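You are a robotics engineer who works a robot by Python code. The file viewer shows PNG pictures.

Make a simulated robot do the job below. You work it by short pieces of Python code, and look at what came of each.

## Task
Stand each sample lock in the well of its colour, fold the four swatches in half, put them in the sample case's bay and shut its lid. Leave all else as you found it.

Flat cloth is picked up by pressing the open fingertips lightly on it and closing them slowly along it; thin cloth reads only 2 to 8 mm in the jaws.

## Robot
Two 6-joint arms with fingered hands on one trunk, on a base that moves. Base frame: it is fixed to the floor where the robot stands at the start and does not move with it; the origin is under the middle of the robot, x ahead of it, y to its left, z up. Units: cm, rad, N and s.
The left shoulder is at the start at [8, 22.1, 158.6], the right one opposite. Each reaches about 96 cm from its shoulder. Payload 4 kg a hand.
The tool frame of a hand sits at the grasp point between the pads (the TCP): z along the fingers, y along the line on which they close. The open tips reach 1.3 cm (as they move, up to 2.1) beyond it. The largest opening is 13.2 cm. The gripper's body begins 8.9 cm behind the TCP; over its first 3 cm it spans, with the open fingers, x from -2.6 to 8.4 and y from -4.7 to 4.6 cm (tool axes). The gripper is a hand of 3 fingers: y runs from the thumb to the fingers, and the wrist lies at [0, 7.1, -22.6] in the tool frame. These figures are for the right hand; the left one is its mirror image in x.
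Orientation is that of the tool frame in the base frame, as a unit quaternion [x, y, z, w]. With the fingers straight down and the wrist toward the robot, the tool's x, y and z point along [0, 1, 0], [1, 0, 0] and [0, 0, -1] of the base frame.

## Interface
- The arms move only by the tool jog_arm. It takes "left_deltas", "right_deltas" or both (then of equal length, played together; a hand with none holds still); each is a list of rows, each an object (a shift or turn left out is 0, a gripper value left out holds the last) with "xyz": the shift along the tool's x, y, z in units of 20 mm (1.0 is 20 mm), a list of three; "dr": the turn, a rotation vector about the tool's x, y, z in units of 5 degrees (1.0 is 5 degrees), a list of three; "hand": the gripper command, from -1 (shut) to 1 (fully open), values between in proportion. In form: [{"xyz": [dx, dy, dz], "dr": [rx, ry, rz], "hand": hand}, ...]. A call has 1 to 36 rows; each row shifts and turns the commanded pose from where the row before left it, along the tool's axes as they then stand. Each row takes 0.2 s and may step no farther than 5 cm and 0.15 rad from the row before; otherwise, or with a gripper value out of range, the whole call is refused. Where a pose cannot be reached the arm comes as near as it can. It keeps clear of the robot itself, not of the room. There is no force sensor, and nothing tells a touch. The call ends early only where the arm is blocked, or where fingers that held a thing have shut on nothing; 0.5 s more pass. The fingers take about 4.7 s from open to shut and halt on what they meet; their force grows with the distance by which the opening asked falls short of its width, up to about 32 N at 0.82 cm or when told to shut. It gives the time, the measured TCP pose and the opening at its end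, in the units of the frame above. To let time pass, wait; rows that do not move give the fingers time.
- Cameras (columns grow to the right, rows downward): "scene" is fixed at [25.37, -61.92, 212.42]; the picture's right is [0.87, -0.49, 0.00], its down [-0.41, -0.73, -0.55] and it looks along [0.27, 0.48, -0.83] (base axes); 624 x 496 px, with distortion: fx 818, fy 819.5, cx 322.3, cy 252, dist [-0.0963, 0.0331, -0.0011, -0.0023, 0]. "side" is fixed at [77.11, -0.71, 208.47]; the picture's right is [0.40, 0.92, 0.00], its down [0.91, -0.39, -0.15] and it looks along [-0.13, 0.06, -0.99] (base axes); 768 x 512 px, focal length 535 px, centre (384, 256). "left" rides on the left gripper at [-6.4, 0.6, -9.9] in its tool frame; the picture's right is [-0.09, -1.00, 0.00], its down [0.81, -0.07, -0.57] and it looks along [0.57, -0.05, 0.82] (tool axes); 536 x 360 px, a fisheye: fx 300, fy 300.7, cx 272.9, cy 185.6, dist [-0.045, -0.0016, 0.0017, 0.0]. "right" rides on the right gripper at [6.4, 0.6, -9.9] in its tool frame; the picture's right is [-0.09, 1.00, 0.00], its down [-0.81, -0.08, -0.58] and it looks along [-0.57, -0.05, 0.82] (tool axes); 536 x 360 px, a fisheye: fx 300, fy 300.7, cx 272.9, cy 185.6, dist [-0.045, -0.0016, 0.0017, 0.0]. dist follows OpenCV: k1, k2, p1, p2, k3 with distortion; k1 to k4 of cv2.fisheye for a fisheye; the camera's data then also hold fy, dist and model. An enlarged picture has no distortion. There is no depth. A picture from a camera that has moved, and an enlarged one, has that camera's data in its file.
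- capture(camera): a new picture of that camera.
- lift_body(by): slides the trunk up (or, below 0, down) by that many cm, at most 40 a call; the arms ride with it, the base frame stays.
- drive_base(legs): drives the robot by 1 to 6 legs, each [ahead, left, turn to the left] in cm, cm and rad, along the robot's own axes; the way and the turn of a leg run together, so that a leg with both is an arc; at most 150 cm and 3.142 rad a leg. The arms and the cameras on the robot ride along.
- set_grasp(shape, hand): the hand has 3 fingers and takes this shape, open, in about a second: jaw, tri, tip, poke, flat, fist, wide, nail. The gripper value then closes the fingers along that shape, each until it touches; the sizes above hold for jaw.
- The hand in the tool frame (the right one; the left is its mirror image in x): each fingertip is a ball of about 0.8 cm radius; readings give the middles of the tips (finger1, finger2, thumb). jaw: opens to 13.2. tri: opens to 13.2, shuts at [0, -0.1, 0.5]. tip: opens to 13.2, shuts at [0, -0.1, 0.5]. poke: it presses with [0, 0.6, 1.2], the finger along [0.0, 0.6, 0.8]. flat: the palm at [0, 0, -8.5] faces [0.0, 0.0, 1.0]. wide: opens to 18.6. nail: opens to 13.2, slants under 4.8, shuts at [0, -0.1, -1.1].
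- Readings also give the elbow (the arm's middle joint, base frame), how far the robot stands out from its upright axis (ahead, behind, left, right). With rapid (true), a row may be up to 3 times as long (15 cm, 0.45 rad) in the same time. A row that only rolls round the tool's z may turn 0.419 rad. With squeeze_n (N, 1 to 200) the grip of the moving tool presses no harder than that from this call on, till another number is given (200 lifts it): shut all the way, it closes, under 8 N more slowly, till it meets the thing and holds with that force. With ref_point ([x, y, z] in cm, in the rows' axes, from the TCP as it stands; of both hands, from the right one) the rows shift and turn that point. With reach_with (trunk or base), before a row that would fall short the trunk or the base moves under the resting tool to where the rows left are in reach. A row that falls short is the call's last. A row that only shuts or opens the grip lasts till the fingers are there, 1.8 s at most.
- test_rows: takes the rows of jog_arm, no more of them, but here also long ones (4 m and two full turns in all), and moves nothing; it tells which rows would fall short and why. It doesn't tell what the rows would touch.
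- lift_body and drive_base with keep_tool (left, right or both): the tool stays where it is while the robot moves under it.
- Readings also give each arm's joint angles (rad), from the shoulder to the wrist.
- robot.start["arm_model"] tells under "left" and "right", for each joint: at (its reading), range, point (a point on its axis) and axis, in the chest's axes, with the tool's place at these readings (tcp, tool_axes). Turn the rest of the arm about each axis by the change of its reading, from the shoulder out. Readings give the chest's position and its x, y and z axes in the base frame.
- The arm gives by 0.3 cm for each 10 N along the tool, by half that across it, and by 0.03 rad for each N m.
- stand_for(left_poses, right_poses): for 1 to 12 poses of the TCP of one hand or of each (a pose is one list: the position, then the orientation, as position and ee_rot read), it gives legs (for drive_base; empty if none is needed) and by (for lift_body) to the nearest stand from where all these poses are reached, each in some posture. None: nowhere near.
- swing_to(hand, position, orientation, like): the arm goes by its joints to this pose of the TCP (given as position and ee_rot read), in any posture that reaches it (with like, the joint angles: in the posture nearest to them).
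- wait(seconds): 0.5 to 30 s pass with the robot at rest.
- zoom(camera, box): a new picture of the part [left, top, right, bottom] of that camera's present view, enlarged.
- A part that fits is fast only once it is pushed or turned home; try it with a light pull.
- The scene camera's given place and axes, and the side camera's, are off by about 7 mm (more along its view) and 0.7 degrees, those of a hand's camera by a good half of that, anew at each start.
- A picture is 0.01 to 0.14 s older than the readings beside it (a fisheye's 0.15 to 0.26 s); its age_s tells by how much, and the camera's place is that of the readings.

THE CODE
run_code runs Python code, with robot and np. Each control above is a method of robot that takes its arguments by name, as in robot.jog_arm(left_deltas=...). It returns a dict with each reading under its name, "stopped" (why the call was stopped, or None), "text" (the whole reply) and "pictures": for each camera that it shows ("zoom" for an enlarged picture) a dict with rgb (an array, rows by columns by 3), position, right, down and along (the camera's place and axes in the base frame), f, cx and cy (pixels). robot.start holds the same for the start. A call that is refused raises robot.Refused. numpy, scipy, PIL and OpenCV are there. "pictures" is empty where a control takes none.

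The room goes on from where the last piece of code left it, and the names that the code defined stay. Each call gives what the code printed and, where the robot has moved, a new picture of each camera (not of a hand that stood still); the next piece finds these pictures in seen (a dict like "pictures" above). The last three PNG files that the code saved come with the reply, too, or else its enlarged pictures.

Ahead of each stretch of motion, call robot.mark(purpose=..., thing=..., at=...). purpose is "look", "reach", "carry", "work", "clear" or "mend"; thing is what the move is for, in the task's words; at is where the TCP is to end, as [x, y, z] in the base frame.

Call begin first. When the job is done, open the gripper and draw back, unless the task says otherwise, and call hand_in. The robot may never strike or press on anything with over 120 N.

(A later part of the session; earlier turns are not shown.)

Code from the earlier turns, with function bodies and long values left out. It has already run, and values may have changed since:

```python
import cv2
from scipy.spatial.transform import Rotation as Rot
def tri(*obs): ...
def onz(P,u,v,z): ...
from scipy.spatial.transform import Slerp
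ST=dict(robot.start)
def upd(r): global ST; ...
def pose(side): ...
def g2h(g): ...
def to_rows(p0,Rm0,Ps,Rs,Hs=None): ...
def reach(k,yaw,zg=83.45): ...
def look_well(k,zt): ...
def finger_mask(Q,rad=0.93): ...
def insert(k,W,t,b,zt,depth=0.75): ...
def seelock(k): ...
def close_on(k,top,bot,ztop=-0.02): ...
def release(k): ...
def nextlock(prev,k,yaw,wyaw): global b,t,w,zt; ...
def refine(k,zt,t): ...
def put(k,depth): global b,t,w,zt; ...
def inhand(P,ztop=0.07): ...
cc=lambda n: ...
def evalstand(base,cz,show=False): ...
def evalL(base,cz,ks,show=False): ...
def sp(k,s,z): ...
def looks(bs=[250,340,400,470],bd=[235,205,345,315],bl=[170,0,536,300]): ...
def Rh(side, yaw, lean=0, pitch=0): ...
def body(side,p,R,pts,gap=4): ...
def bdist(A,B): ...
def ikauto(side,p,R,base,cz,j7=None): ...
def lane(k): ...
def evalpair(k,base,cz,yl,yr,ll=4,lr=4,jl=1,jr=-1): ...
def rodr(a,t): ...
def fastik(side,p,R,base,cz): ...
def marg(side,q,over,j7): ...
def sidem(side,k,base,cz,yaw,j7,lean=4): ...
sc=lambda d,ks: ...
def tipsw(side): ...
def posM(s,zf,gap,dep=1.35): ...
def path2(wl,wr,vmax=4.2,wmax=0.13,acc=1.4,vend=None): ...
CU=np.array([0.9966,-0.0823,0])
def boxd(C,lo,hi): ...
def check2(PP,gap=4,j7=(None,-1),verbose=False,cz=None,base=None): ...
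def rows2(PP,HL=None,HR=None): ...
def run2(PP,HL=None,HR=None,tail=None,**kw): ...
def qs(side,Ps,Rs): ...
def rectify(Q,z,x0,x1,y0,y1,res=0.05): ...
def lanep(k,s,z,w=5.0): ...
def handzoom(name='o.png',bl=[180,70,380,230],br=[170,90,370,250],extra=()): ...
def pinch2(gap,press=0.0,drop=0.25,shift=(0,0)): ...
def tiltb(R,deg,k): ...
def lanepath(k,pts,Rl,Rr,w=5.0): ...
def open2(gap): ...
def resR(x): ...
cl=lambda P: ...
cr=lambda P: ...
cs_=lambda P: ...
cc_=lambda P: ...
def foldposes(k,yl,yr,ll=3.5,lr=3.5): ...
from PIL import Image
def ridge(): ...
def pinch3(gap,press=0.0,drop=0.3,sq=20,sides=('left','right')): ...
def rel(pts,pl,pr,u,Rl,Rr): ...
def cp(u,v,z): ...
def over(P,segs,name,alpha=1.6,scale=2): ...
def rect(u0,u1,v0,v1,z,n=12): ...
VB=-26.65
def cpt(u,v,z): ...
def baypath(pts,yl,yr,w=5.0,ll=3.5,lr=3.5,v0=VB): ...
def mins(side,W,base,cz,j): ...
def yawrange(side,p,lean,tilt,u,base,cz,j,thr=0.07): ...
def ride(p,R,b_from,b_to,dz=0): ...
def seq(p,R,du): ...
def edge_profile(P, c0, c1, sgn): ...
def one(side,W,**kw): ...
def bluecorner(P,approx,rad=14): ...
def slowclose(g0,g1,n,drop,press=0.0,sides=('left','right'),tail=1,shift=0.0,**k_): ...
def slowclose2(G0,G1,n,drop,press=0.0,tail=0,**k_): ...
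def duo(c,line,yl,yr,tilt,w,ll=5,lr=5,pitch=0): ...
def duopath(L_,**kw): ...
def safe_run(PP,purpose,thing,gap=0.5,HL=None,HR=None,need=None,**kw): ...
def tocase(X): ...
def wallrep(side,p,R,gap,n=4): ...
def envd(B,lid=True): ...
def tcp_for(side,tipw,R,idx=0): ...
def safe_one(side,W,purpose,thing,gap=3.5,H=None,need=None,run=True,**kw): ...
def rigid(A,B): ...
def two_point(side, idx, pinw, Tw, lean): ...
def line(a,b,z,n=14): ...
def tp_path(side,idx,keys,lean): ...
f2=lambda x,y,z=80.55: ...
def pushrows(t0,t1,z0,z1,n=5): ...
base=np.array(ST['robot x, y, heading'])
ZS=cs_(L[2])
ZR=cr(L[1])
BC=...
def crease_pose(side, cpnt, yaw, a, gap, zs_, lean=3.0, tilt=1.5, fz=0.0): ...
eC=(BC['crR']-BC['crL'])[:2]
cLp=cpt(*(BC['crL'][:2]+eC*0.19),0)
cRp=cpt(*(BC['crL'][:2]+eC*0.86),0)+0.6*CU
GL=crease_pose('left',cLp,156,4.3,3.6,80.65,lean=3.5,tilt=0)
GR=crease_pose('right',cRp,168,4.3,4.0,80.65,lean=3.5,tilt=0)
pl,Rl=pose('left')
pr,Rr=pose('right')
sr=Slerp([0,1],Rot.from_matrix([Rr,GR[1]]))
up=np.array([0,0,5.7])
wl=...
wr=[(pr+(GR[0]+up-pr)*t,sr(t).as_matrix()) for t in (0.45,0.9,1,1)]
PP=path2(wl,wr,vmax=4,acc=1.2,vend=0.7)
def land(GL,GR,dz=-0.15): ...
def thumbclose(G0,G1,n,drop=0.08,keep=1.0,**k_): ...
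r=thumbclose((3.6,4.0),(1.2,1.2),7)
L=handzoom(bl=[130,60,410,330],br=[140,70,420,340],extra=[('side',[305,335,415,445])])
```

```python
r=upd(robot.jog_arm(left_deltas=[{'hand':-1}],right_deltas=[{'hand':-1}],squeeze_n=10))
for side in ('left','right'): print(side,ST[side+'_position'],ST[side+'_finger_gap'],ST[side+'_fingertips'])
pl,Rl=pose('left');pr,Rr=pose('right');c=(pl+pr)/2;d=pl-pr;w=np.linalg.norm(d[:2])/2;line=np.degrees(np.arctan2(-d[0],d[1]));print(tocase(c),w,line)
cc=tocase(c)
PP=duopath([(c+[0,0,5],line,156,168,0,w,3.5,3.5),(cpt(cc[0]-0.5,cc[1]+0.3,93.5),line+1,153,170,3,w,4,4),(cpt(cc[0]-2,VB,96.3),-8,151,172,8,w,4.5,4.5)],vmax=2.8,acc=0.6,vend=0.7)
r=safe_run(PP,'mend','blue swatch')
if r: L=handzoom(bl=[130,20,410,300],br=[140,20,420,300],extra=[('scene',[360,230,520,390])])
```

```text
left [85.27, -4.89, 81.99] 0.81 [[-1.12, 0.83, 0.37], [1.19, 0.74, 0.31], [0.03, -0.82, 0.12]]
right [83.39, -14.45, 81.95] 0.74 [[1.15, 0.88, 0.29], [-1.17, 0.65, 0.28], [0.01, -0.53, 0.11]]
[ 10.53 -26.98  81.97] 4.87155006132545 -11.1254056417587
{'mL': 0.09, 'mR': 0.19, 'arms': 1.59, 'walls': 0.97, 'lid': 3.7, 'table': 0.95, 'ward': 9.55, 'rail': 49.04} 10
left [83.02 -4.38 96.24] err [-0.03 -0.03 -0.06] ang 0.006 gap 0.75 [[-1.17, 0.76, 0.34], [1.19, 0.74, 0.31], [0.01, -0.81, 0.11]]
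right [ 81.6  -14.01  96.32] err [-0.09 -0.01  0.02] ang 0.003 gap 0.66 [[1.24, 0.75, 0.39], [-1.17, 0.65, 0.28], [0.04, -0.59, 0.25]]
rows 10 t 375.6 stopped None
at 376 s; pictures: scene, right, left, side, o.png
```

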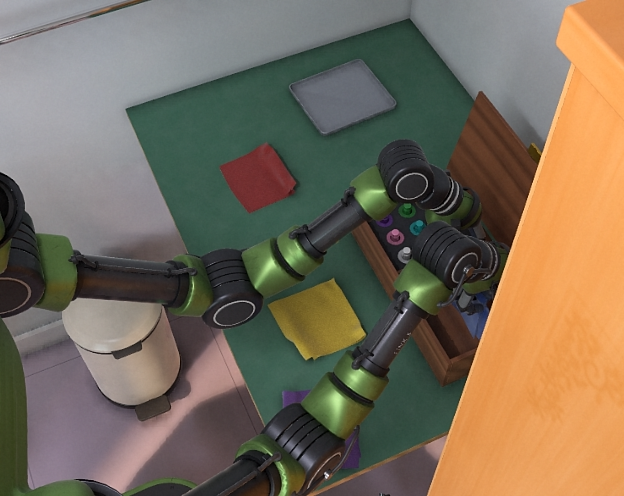

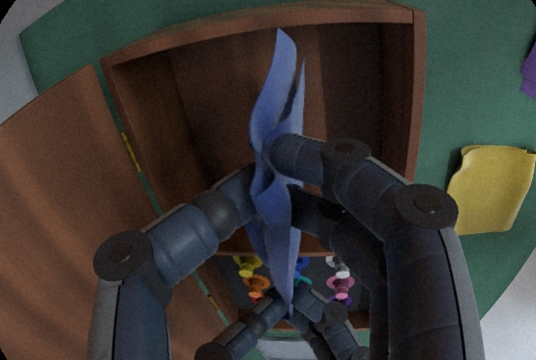

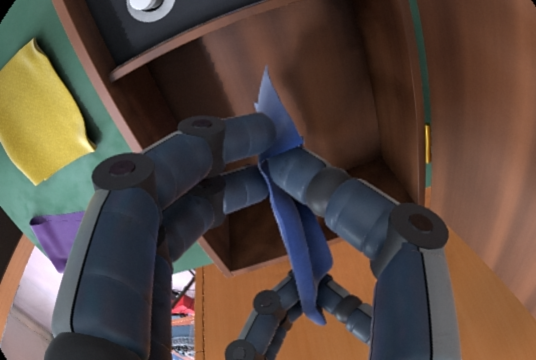

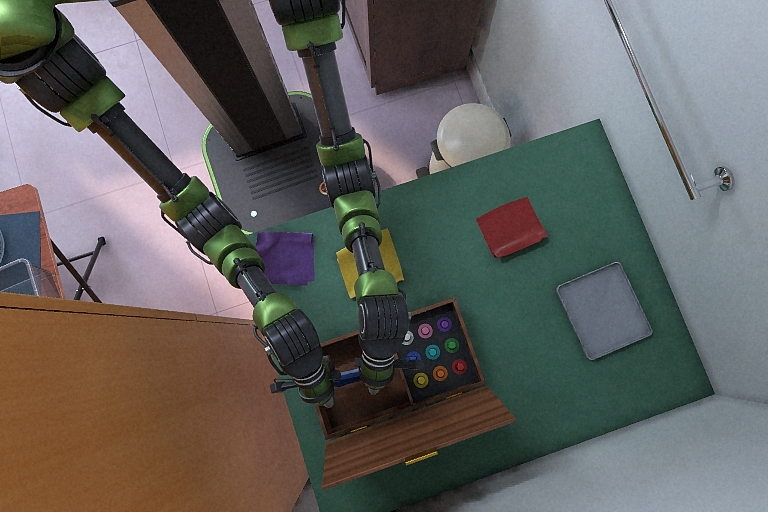

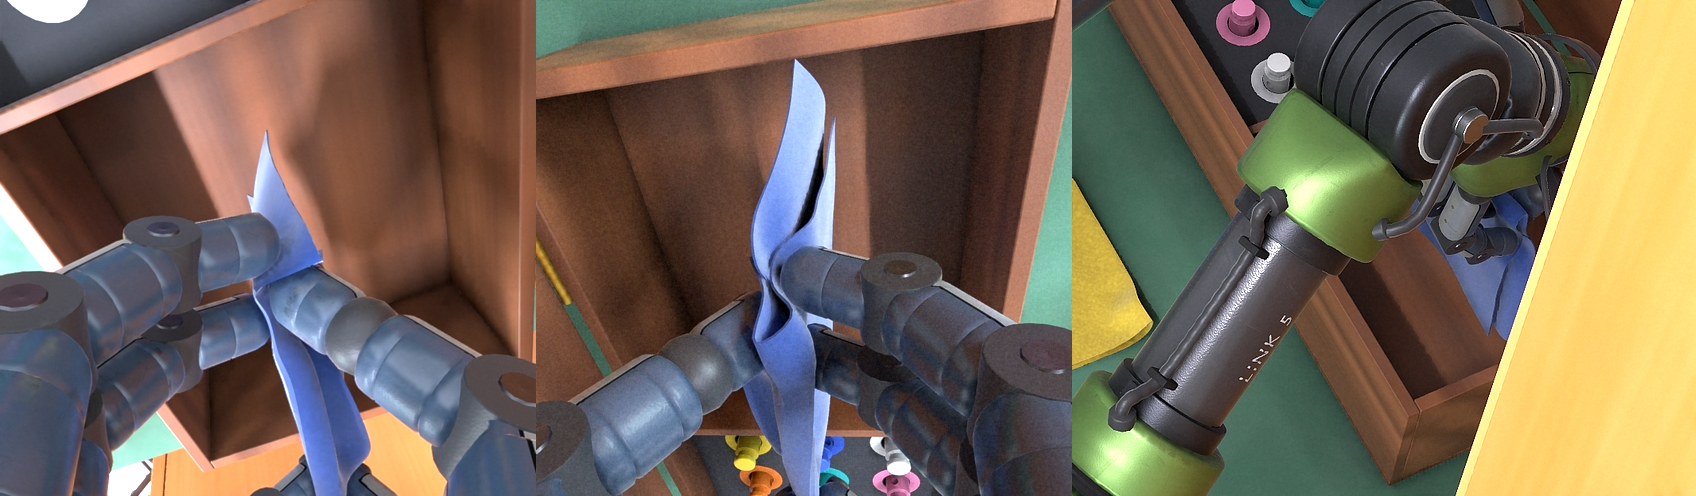

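```python
zl,zr,zs=L
s2=robot.zoom(camera='scene',box=[455,290,515,350])['pictures']['zoom'];s3=robot.zoom(camera='side',box=[305,345,395,415])['pictures']['zoom']
Image.fromarray(np.hstack([cv2.convertScaleAbs(x['rgb'][:496],alpha=2.2) for x in (s2,s3)])).save('o.png')
print(tri((cr(zr),833-536,118),(cc_(zs),1492-1072,336)))
for nm,P,uv in (('farR',cr(zr),(795-536,60)),('nearR',cr(zr),(833-536,118)),('L1',cl(zl),(268,128)),('L2',cl(zl),(248,197))):
    print(nm,[tocase(onz(P,*uv,z)) for z in (84,86,88)])
```

```text
(array([ 80.42, -16.56,  87.83]), [0.03, 0.03])
farR [array([  8.81, -35.53,  84.  ]), array([  8.54, -35.83,  86.  ]), array([  8.26, -36.12,  88.  ])]
nearR [array([  7.47, -33.14,  84.  ]), array([  7.32, -33.66,  86.  ]), array([  7.17, -34.19,  88.  ])]
L1 [array([ 10.4 , -21.41,  84.  ]), array([ 10.33, -20.85,  86.  ]), array([ 10.26, -20.29,  88.  ])]
L2 [array([  8.39, -24.13,  84.  ]), array([  8.5 , -23.32,  86.  ]), array([  8.61, -22.52,  88.  ])]
at 376 s; pictures: o.png
```

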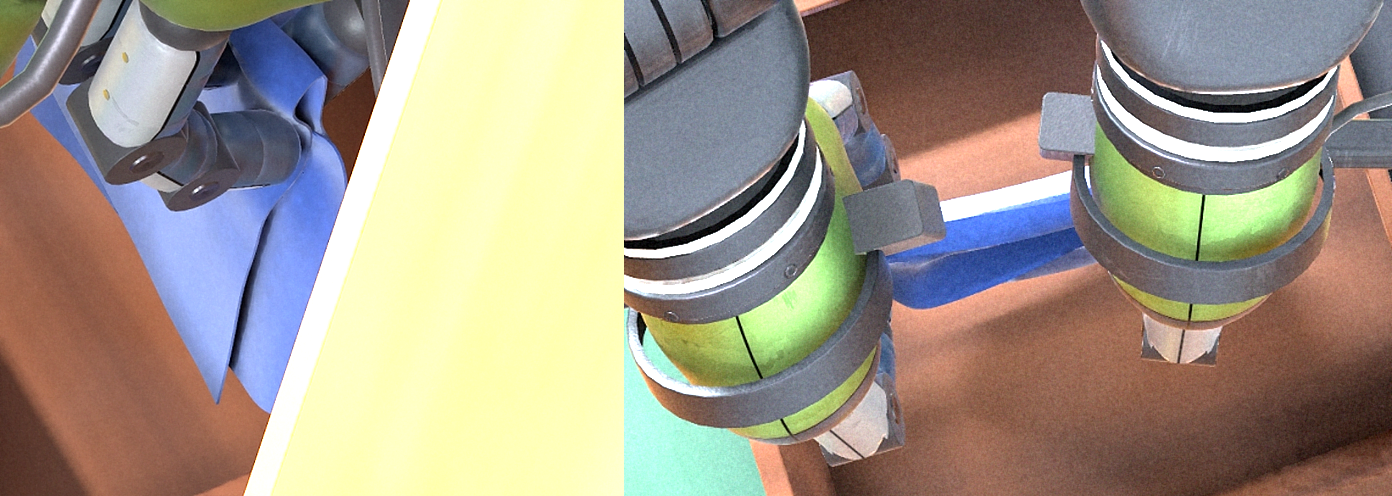

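```python
def V(*a): return np.array(a,float)
LP=[(cpt(1,VB+2.5,98),-8,149,172,10,w,4.5,4.5),(cpt(-9,-13,97.3),-9,154,172,8,w,4.5,4.5),(V(58.5,17,94),-9,160,172,4,w,4.5,4.5),(V(54.5,22.3,92.3),-9,164,172,2,w,4.5,4.5),(V(55.3,22.6,89.8),-9,165,172,-4,w,4,4),(V(58,22.2,86.8),-9,165,172,-7,w,4,4),(V(61.3,21.7,84.2),-9,165,172,-5,w,4,4),(V(64,21.3,82.9),-9,165,172,-3,w,4,4)]
PP=duopath(LP,vmax=3.6,acc=1.0,vend=0.6)
print(check2(PP,gap=0.7,verbose=True))
```

```text
0 [82.45 -4.23 96.42] [-0.11  0.8   0.    1.4   0.28 -1.41  2.87] 0.13 [ 81.04 -13.86  96.49] [-0.37  0.84  0.    1.32 -0.29 -1.36 -2.72] 0.29 2.2
1 [81.   -3.79 96.87] [-0.1   0.77  0.    1.47  0.29 -1.45  2.87] 0.13 [ 79.6  -13.43  96.93] [-0.39  0.81  0.    1.39 -0.3  -1.4  -2.72] 0.29 2.2
2 [78.69 -2.88 97.54] [-0.09  0.72  0.    1.59  0.3  -1.51  2.87] 0.13 [ 77.33 -12.53  97.56] [-0.42  0.77  0.    1.49 -0.32 -1.45 -2.71] 0.29 2.3
3 [75.74 -1.23 98.  ] [-0.07  0.65  0.    1.73  0.33 -1.58  2.86] 0.14 [ 74.38 -10.88  98.  ] [-0.47  0.72  0.    1.6  -0.36 -1.51 -2.7 ] 0.31 2.3
4 [73.16  1.18 97.94] [-0.03  0.6   0.    1.84  0.34 -1.64  2.87] 0.13 [71.77 -8.47 97.94] [-0.53  0.7   0.    1.65 -0.4  -1.55 -2.67] 0.34 2.2
5 [71.07  4.01 97.81] [ 0.03  0.56  0.    1.92  0.37 -1.69  2.87] 0.13 [69.63 -5.63 97.81] [-0.59  0.69  0.    1.66 -0.44 -1.59 -2.63] 0.37 2.2
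6 [69.18  6.99 97.61] [ 0.09  0.52  0.    1.99  0.41 -1.74  2.86] 0.14 [67.7  -2.64 97.61] [-0.66  0.69  0.    1.66 -0.48 -1.61 -2.58] 0.4 2.2
7 [67.29  9.96 97.37] [ 0.16  0.49  0.    2.04  0.44 -1.78  2.85] 0.15 [65.77  0.34 97.37] [-0.72  0.69  0.    1.64 -0.52 -1.63 -2.54] 0.38 2.2
8 [65.28 12.86 96.94] [ 0.23  0.46  0.    2.09  0.48 -1.82  2.84] 0.16 [63.75  3.24 96.94] [-0.78  0.7   0.    1.62 -0.55 -1.65 -2.49] 0.36 2.1
9 [63.36 15.74 96.11] [ 0.3   0.42  0.    2.12  0.5  -1.84  2.83] 0.16 [61.83  6.12 96.11] [-0.84  0.71  0.    1.58 -0.57 -1.66 -2.44] 0.35 2.1
10 [61.48 18.59 95.11] [ 0.37  0.39  0.    2.15  0.53 -1.86  2.8 ] 0.14 [59.95  8.97 95.11] [-0.89  0.72  0.    1.53 -0.59 -1.67 -2.38] 0.34 2.1
11 [59.54 21.42 94.12] [ 0.44  0.36  0.    2.16  0.56 -1.88  2.78] 0.12 [58.02 11.79 94.12] [-0.94  0.73  0.    1.48 -0.6  -1.67 -2.32] 0.34 2.1
12 [57.42 24.19 93.46] [ 0.52  0.34  0.    2.18  0.59 -1.91  2.75] 0.1 [55.89 14.57 93.46] [-0.99  0.75  0.    1.42 -0.62 -1.67 -2.26] 0.33 2.0
13 [55.34 26.91 92.57] [ 0.6   0.31  0.    2.19  0.61 -1.93  2.72] 0.08 [53.82 17.29 92.57] [-1.04  0.77  0.    1.35 -0.62 -1.67 -2.2 ] 0.33 2.0
14 [56.17 27.41 89.59] [ 0.56  0.32  0.    2.08  0.5  -1.92  2.7 ] 0.09 [54.65 17.79 89.59] [-1.    0.8   0.    1.22 -0.51 -1.64 -2.17] 0.37 1.8
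15 [58.38 27.07 87.16] [ 0.51  0.34  0.    1.97  0.44 -1.86  2.68] 0.14 [56.85 17.45 87.16] [-0.96  0.83  0.    1.1  -0.46 -1.56 -2.16] 0.44 1.8
16 [60.41 26.76 85.36] [ 0.49  0.34  0.    1.9   0.43 -1.78  2.67] 0.22 [58.89 17.14 85.36] [-0.93  0.85  0.    1.01 -0.46 -1.48 -2.14] 0.36 1.8
17 [62.16 26.5  84.14] [ 0.47  0.35  0.    1.84  0.43 -1.72  2.66] 0.29 [60.63 16.87 84.14] [-0.91  0.87  0.    0.94 -0.48 -1.42 -2.13] 0.3 1.8
18 [63.52 26.29 83.42] [ 0.46  0.36  0.    1.8   0.43 -1.67  2.65] 0.34 [62.   16.67 83.42] [-0.9   0.88  0.    0.88 -0.49 -1.37 -2.12] 0.25 1.8
19 [64.4  26.16 83.04] [ 0.45  0.37  0.    1.78  0.43 -1.64  2.65] 0.35 [62.88 16.54 83.04] [-0.89  0.9   0.    0.84 -0.5  -1.33 -2.12] 0.22 1.8
20 [64.76 26.11 82.9 ] [ 0.45  0.37  0.    1.76  0.43 -1.63  2.65] 0.35 [63.24 16.49 82.9 ] [-0.89  0.9   0.    0.83 -0.5  -1.32 -2.11] 0.2 1.8
{'mL': 0.08, 'mR': 0.2, 'arms': 1.79, 'walls': 6.4, 'lid': 9.9, 'table': 1.62, 'ward': 10.52, 'rail': 24.61}
at 376 s; pictures: none, as the robot has not moved
```

```python
r=safe_run(PP,'mend','blue swatch',gap=0.7)
if r: L=handzoom(bl=[20,20,360,330],br=[180,30,520,340],extra=[('scene',[220,200,360,320])])
```

```text
{'mL': 0.08, 'mR': 0.2, 'arms': 1.79, 'walls': 6.4, 'lid': 9.9, 'table': 1.62, 'ward': 10.52, 'rail': 24.61} 21
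left [64.7  26.18 82.96] err [-0.06  0.07  0.06] ang 0.008 gap 0.75 [[-1.17, 0.76, 0.34], [1.19, 0.74, 0.31], [0.0, -0.66, 0.06]]
right [63.26 16.52 82.83] err [ 0.02  0.03 -0.07] ang 0.005 gap 0.66 [[1.24, 0.75, 0.39], [-1.17, 0.65, 0.28], [0.04, -0.59, 0.25]]
rows 21 t 380.7 stopped None
at 381 s; pictures: scene, right, left, side, o.png
```

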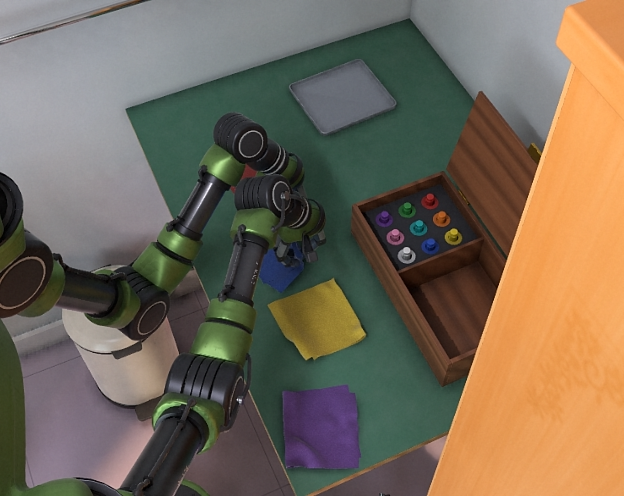

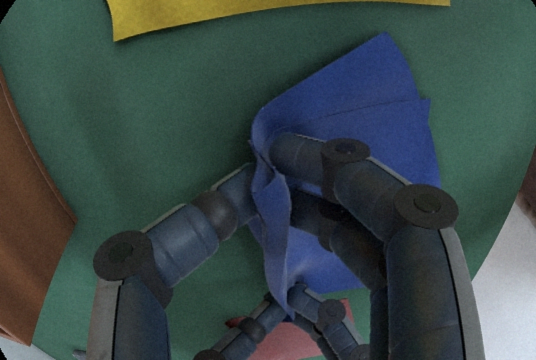

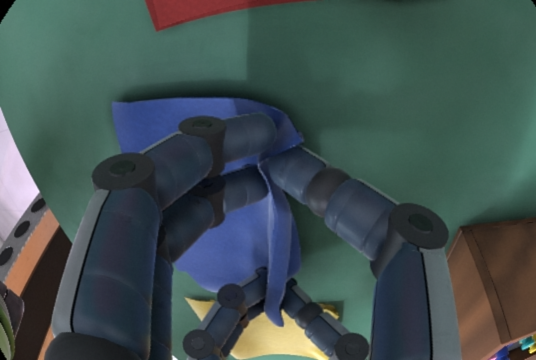

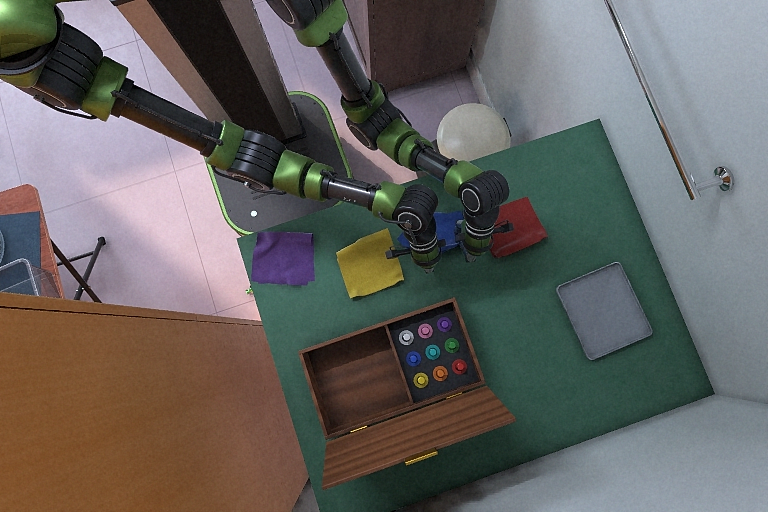

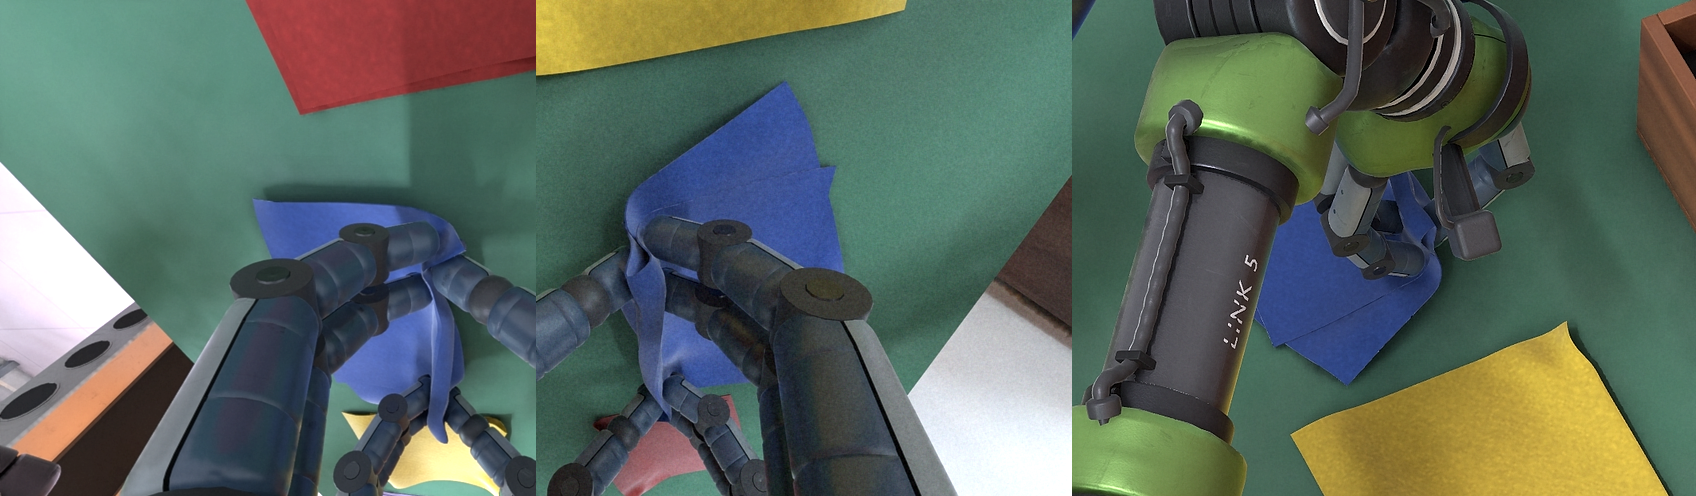

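```python
def release(gap=3.6,fwd=2.2,up=4.0,back=0.0,thing='',purpose='clear'):
    kw={};n=7
    for side in ('left','right'):
        p,R=pose(side);y=-R[:,1]*[1,1,0];y/=np.linalg.norm(y)
        Ps=[y*fwd*t+[0,0,0.3*t] for t in np.arange(1,n+1)/n]+[y*(fwd-back*t)+[0,0,0.3+up*t] for t in (0.15,0.45,0.8,1.0)]
        kw[side+'_deltas']=to_rows(np.zeros(3),R,Ps,[R]*len(Ps),[g2h(gap)]*len(Ps));end=p+Ps[-1]
    robot.mark(purpose=purpose,thing=thing,at=[float(x) for x in end])
    r=upd(robot.jog_arm(**kw));print(pose('left')[0],pose('right')[0],ST['left_finger_gap'],ST['right_finger_gap'],r['stopped'],ST['clock']);return r
r=release(3.6,2.2,3.7,1.5,'blue swatch')
L=handzoom(bl=[80,30,400,330],br=[150,10,470,330],extra=[('scene',[220,200,360,320])])
```

```text
[65.46 26.   87.  ] [63.95 16.39 86.88] 3.61 3.53 None 384.0
at 384 s; pictures: scene, right, left, side, o.png
```

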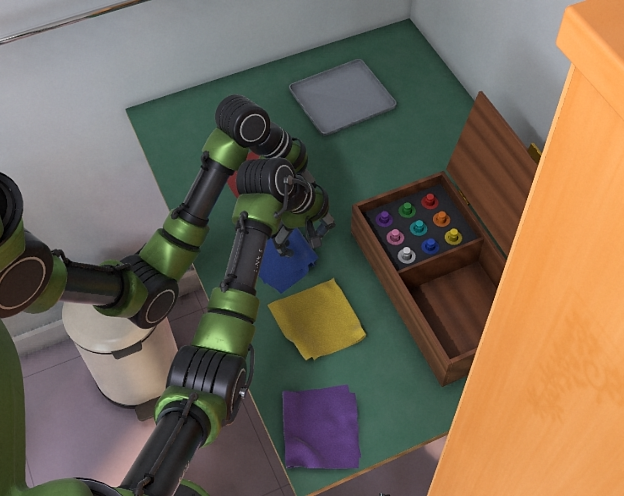

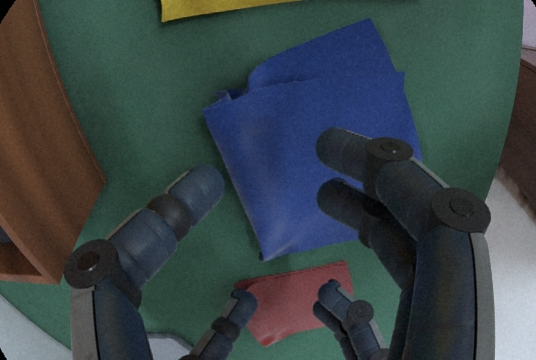

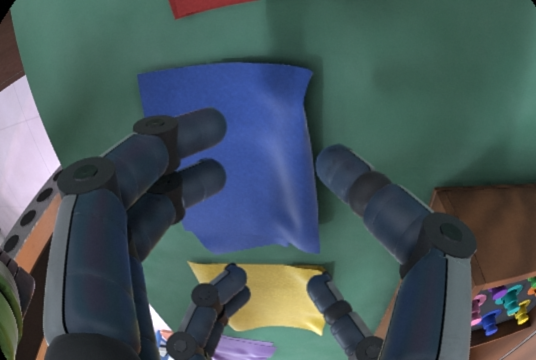

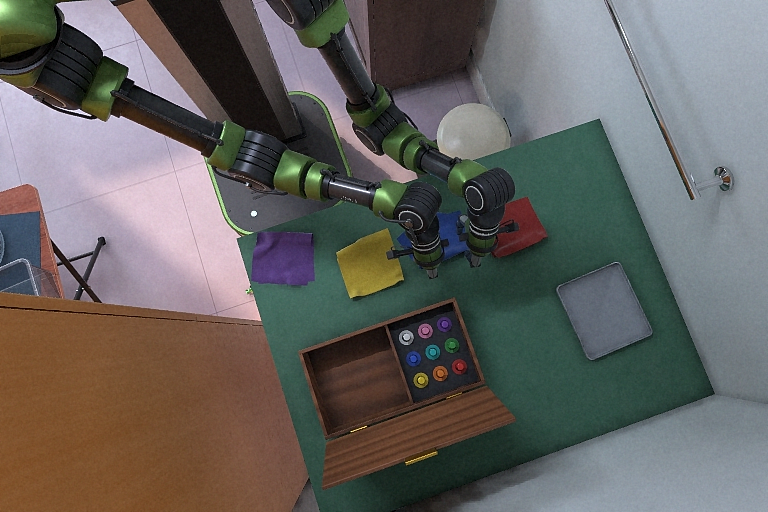

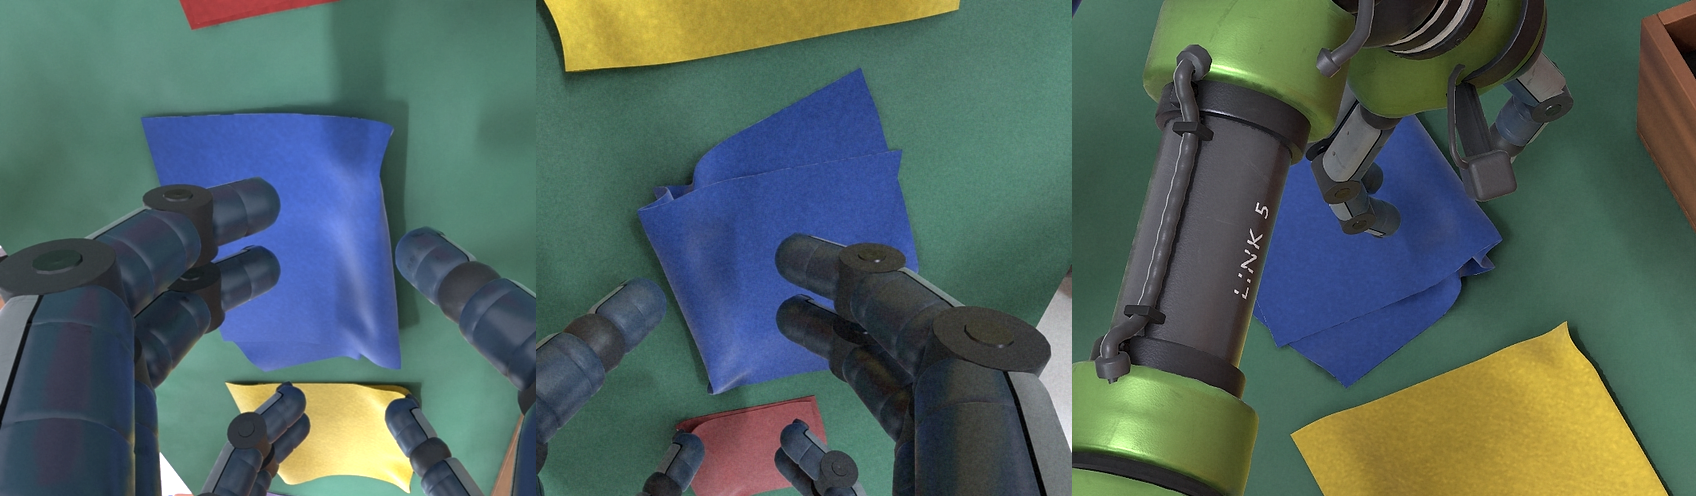

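```python
zl,zr,zs=L;ZL=cl(zl);ZR=cr(zr);ZS=cc_(zs)
Bq={'topL':onz(ZL,142,117,80.1),'topR':onz(ZR,902-536,149,80.1),'botR':onz(ZR,861-536,68,80.0),'botEdgeFar':onz(ZR,700-536,158,80.0),'botNear':onz(ZR,889-536,150,80.0),
'crL':tri((ZL,394,128),(ZR,714-536,393))[0],'crR':tri((ZL,401,368),(ZR,638-536,210))[0]}
e=Bq['botEdgeFar']-Bq['botR'];e/=np.linalg.norm(e);Bq['botL']=Bq['botR']+13.9*np.array([-e[1],e[0],0])
for k_,v_ in Bq.items(): print(k_,v_)
print(np.degrees(np.arctan2(e[1],e[0])),np.linalg.norm(Bq['topL']-Bq['topR']))
th,Z,t_,Pc=rigid([Bq['topL'],Bq['topR']],[Bq['botL'],Bq['botR']]);print(np.degrees(th),Pc)
z1=robot.zoom(camera='right',box=[180,50,300,170])['pictures']['zoom'];z2=robot.zoom(camera='scene',box=[285,245,335,295])['pictures']['zoom']
Image.fromarray(np.hstack([cv2.convertScaleAbs(x['rgb'][:496],alpha=2.4) for x in (z1,z2)])).save('o.png')
```

```text
topL [57.07 29.32 80.1 ]
topR [55.39 15.49 80.1 ]
botR [57.15 12.06 80.  ]
botEdgeFar [63.97 13.74 80.  ]
botNear [55.91 15.43 80.  ]
crL [67.25 27.76 81.42]
crR [66.78 14.38 82.35]
botL [53.84 25.56 80.  ]
13.80390094386106 13.92862655921937
20.72402766622998 [65.69 18.59]
at 384 s; pictures: o.png
```

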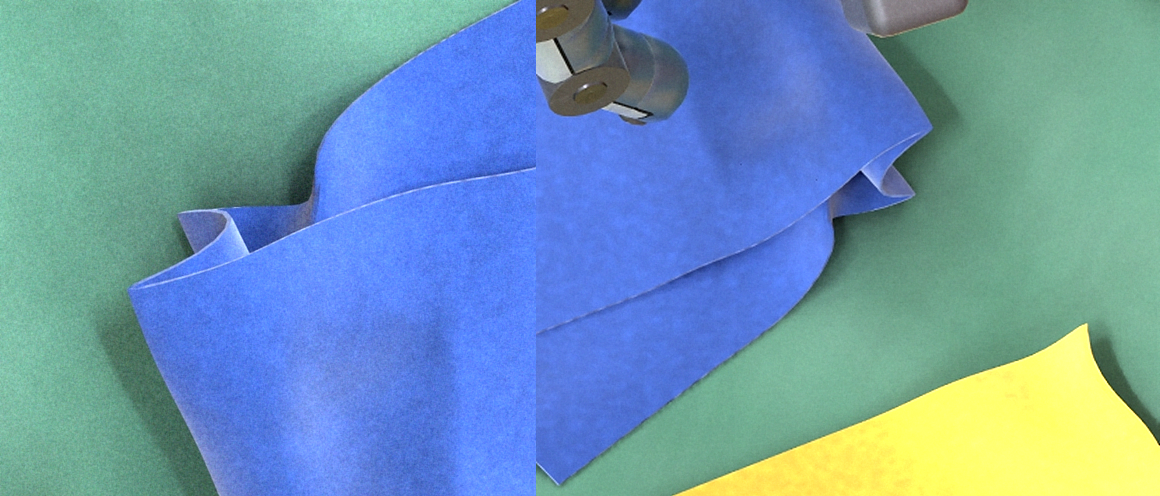

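```python
pr,Rr=pose('right');uu=np.array([1,-0.1,0])/np.hypot(1,.1)
Ra=tiltb(Rh('right',172,5,0),12,uu);Rb=Rot.from_euler('z',10,degrees=True).as_matrix()@Ra;f1=np.array([1.19,2.62,0.52])
sl=Slerp([0,1],Rot.from_matrix([Ra,Rb]));s0=Slerp([0,1],Rot.from_matrix([Rr,Ra]))
C0=np.array([62.3,16.6]);piv=Bq['crL'][:2]
def arcpt(t,deg=20.5): a_=np.radians(deg*t);return piv+np.array([[np.cos(a_),-np.sin(a_)],[np.sin(a_),np.cos(a_)]])@(C0-piv)
Ps=[];Rs=[]
for t,z in ((0.15,85.9),(0.45,85.0),(0.8,83.8),(1,82.5),(1,81.6),(1,81.15),(1,81.05)):
    R_=s0(t).as_matrix();Rs.append(R_);fw=pr+Rr@f1;xy=fw[:2]+(C0-fw[:2])*t;Ps.append(np.r_[xy,z]-R_@f1)
for t,z in [(t,81.05) for t in (0.03,0.12,0.26,0.42,0.58,0.74,0.88,0.97,1)]+[(1,81.5),(1,82.8),(1,84.3),(1,85.0)]:
    R_=sl(t).as_matrix();Rs.append(R_);Ps.append(np.r_[arcpt(t),z]-R_@f1)
pl,Rl=pose('left');n=len(Ps)
PLs=[pl+np.array([1.5,2.0,0])*min(1,(i+1)/5) for i in range(n)]
PP=[(PLs,[Rl]*n),(Ps,Rs)]
r=safe_run(PP,'mend','blue swatch',gap=3.6)
if r: L=handzoom(bl=[60,30,380,330],br=[190,10,510,330],extra=[('scene',[220,200,360,320])])
```

```text
{'mL': 0.29, 'mR': 0.21, 'arms': 0.36, 'walls': 1.44, 'lid': 22.04, 'table': 0.33, 'ward': 26.25, 'rail': 24.4} 20
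NOT RUN {'arms': 0.36}
at 384 s; pictures: none, as the robot has not moved
```

```python
PLs=[pl+np.array([0.5,4.0,0.5])*min(1,(i+1)/4) for i in range(n)]
PP=[(PLs,[Rl]*n),(Ps,Rs)]
r=safe_run(PP,'mend','blue swatch',gap=3.6)
if r: L=handzoom(bl=[60,30,380,330],br=[190,10,510,330],extra=[('scene',[220,200,360,320])])
```

```text
{'mL': 0.28, 'mR': 0.21, 'arms': 1.86, 'walls': 1.44, 'lid': 22.04, 'table': 0.33, 'ward': 26.25, 'rail': 22.4} 20
left [65.89 29.99 87.5 ] err [-0.07 -0.01  0.  ] ang 0.000 gap 3.61 [[-1.15, 2.59, 0.58], [1.26, 2.6, 0.52], [-0.02, -2.71, 0.38]]
right [68.93 16.79 86.14] err [ 0.02  0.   -0.02] ang 0.005 gap 3.51 [[1.23, 2.63, 0.59], [-1.16, 2.59, 0.47], [-0.01, -2.61, 0.48]]
rows 20 t 388.5 stopped None
at 388 s; pictures: scene, right, left, side, o.png
```

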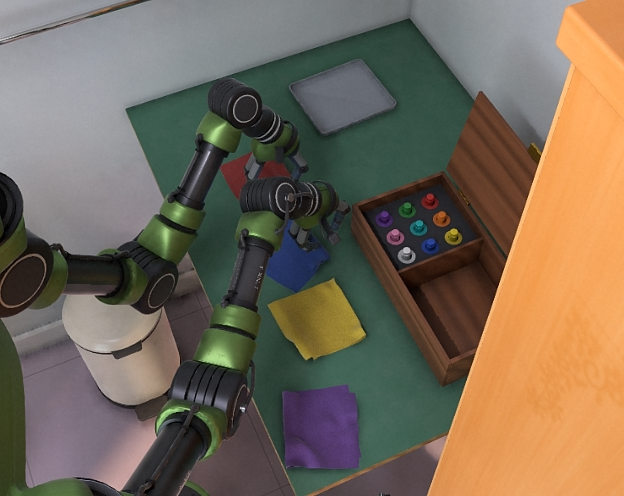

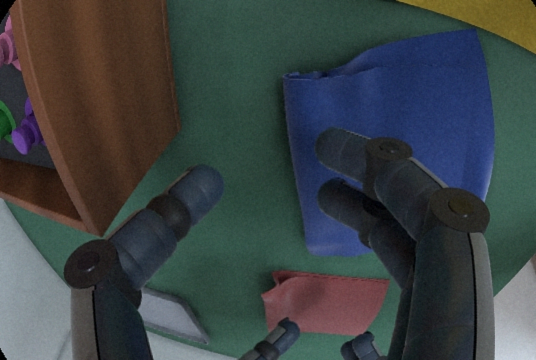

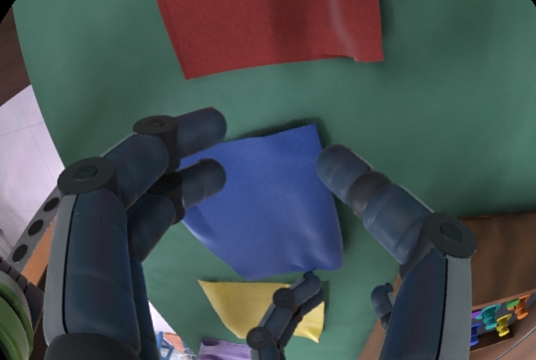

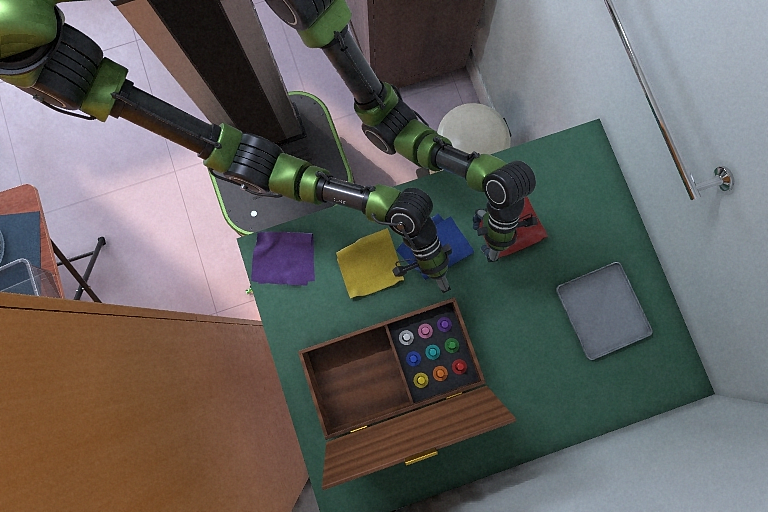

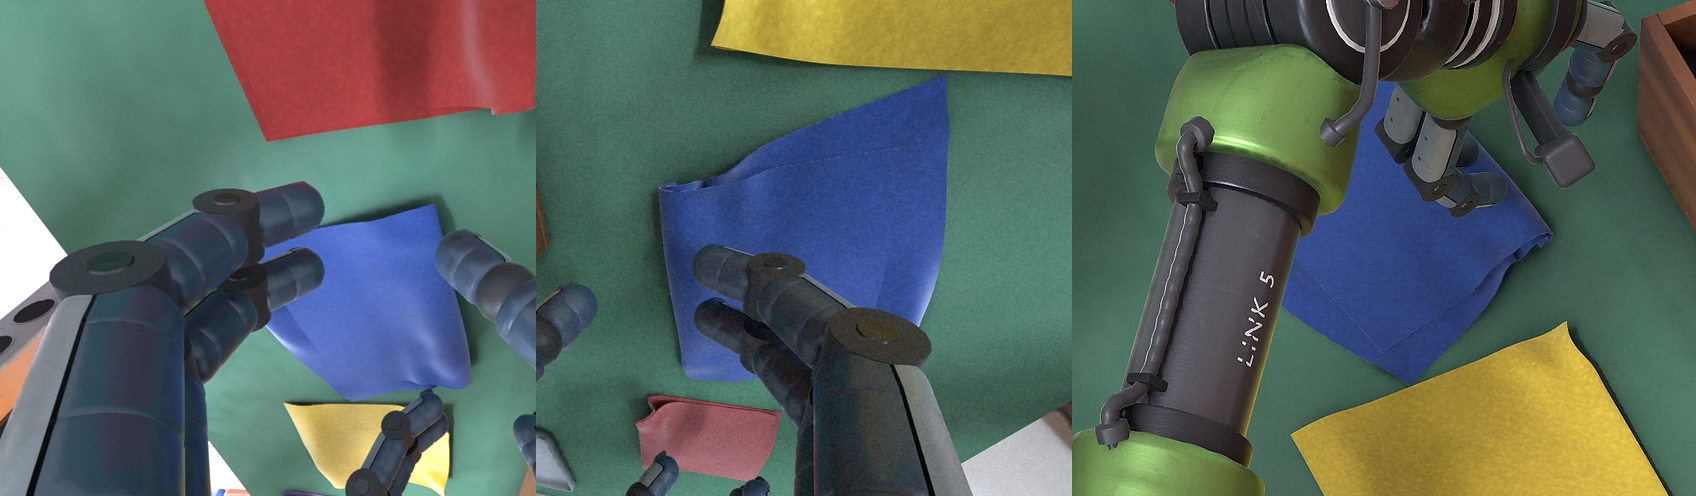

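```python
z1=robot.zoom(camera='right',box=[260,10,520,270])['pictures']['zoom'];z2=robot.zoom(camera='side',box=[390,200,490,295])['pictures']['zoom']
Image.fromarray(cv2.resize(cv2.convertScaleAbs(z1['rgb'],alpha=2.6),None,fx=1.6,fy=1.6,interpolation=cv2.INTER_CUBIC)).save('a.png');Image.fromarray(cv2.convertScaleAbs(z2['rgb'],alpha=2.4)).save('b.png')
```

```text
at 388 s; pictures: a.png, b.png
```

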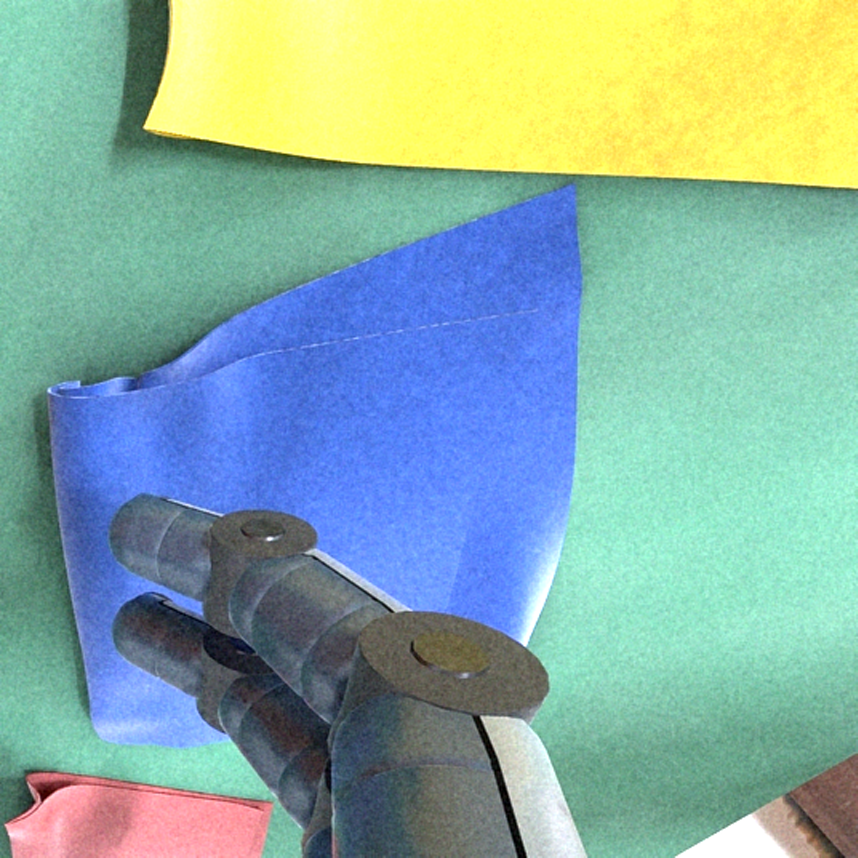

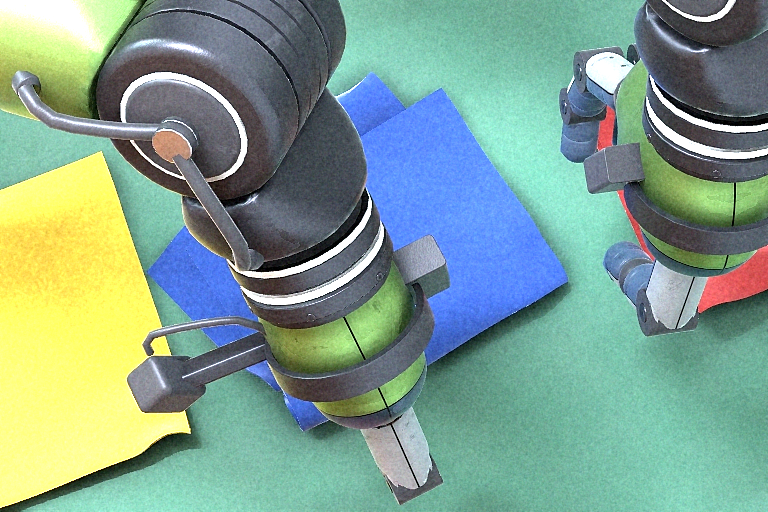

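```python
A_=cr(z1);B_=cs_(z2);g=lambda x,y,z:onz(A_,(x+.5)/1.6-.5,(y+.5)/1.6-.5,z)
Bq={'topL':onz(B_,442,88,80.1),'botLtip':onz(B_,372,73,80.4),'botLedge':onz(B_,406,108,80.0),'crL':onz(B_,568,283,81.3),'botR':g(575,183,80.0),'botR_s':onz(B_,148,273,80.0),'topR':g(540,310,80.15),'botEdgeFar':g(250,307,80.0),'botNear2':g(578,460,80.0),'crR':tri((A_,30,243.5),(B_,303,431))[0]}
for k_,v_ in Bq.items(): print(k_,v_)
e=Bq['botEdgeFar']-Bq['botR'];e/=np.linalg.norm(e);Bq['botL']=Bq['botR']+13.9*np.array([-e[1],e[0],0]);print(Bq['botL'],np.degrees(np.arctan2(e[1],e[0])))
th,Z,t_,Pc=rigid([Bq['topL'],Bq['topR']],[Bq['botL'],Bq['botR']]);print(np.degrees(th),Pc)
```

```text
topL [57.3  26.69 80.1 ]
botLtip [55.44 23.97 80.4 ]
botLedge [57.48 24.81 80.  ]
crL [67.87 27.95 81.3 ]
botR [59.62 10.76 80.  ]
botR_s [59.84 10.92 80.  ]
topR [59.27 12.83 80.15]
botEdgeFar [64.86 12.74 80.  ]
botNear2 [56.92 16.08 80.  ]
crR [69.27 14.34 80.88]
[54.69 23.76 80.  ] 20.746267247918954
12.629829681420814 [69.01 13.41]
at 388 s; pictures: none, as the robot has not moved
```

```python
pl,Rl=pose('left');pr,Rr=pose('right')
Ra=tiltb(Rh('left',166,3,0),-12,uu);Rb=Rot.from_euler('z',4,degrees=True).as_matrix()@Ra;ft=np.array([0,-2.68,0.40])
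sl=Slerp([0,1],Rot.from_matrix([Ra,Rb]));s0=Slerp([0,1],Rot.from_matrix([Rl,Ra]))
C0=np.array([60.6,24.0]);piv=np.array([69.0,13.4])
Ps=[];Rs=[];fw=pl+Rl@ft
for t,z in ((0.03,87.0),(0.2,86.6),(0.5,85.6),(0.8,84.2),(0.97,82.8),(1,81.8),(1,81.25),(1,81.05)):
    R_=s0(t).as_matrix();Rs.append(R_);xy=fw[:2]+(C0-fw[:2])*t;Ps.append(np.r_[xy,z]-R_@ft)
for t,z in [(t,81.05) for t in (0.04,0.16,0.34,0.54,0.74,0.9,1)]+[(1,81.5),(1,82.8),(1,84.3),(1,85.0)]:
    R_=sl(t).as_matrix();Rs.append(R_);Ps.append(np.r_[arcpt(t,12.5),z]-R_@ft)
n=len(Ps);Rr2=Rh('right',180,5,0);sr=Slerp([0,1],Rot.from_matrix([Rr,Rr2]));ts=[0.15,0.45,0.75,0.95]+[1]*(n-4)
PP=[(Ps,Rs),([pr+(V(66.5,8.0,88)-pr)*t for t in ts],[sr(t).as_matrix() for t in ts])]
r=safe_run(PP,'mend','blue swatch',gap=3.6)
if r: L=handzoom(bl=[150,20,470,330],br=[200,60,480,340],extra=[('side',[390,200,490,295])])
```

```text
{'mL': 0.11, 'mR': 0.34, 'arms': 6.89, 'walls': 2.75, 'lid': 22.26, 'table': 0.31, 'ward': 22.57, 'rail': 22.59} 19
left [56.06 22.42 85.85] err [ 0.05  0.01 -0.09] ang 0.004 gap 3.52 [[-1.15, 2.59, 0.58], [1.26, 2.6, 0.52], [0.02, -2.86, 0.41]]
right [66.46  8.05 88.01] err [-0.04  0.05  0.01] ang 0.009 gap 3.51 [[1.23, 2.63, 0.59], [-1.16, 2.59, 0.47], [-0.01, -2.61, 0.48]]
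rows 19 t 392.7 stopped None
at 393 s; pictures: scene, right, left, side, o.png
```

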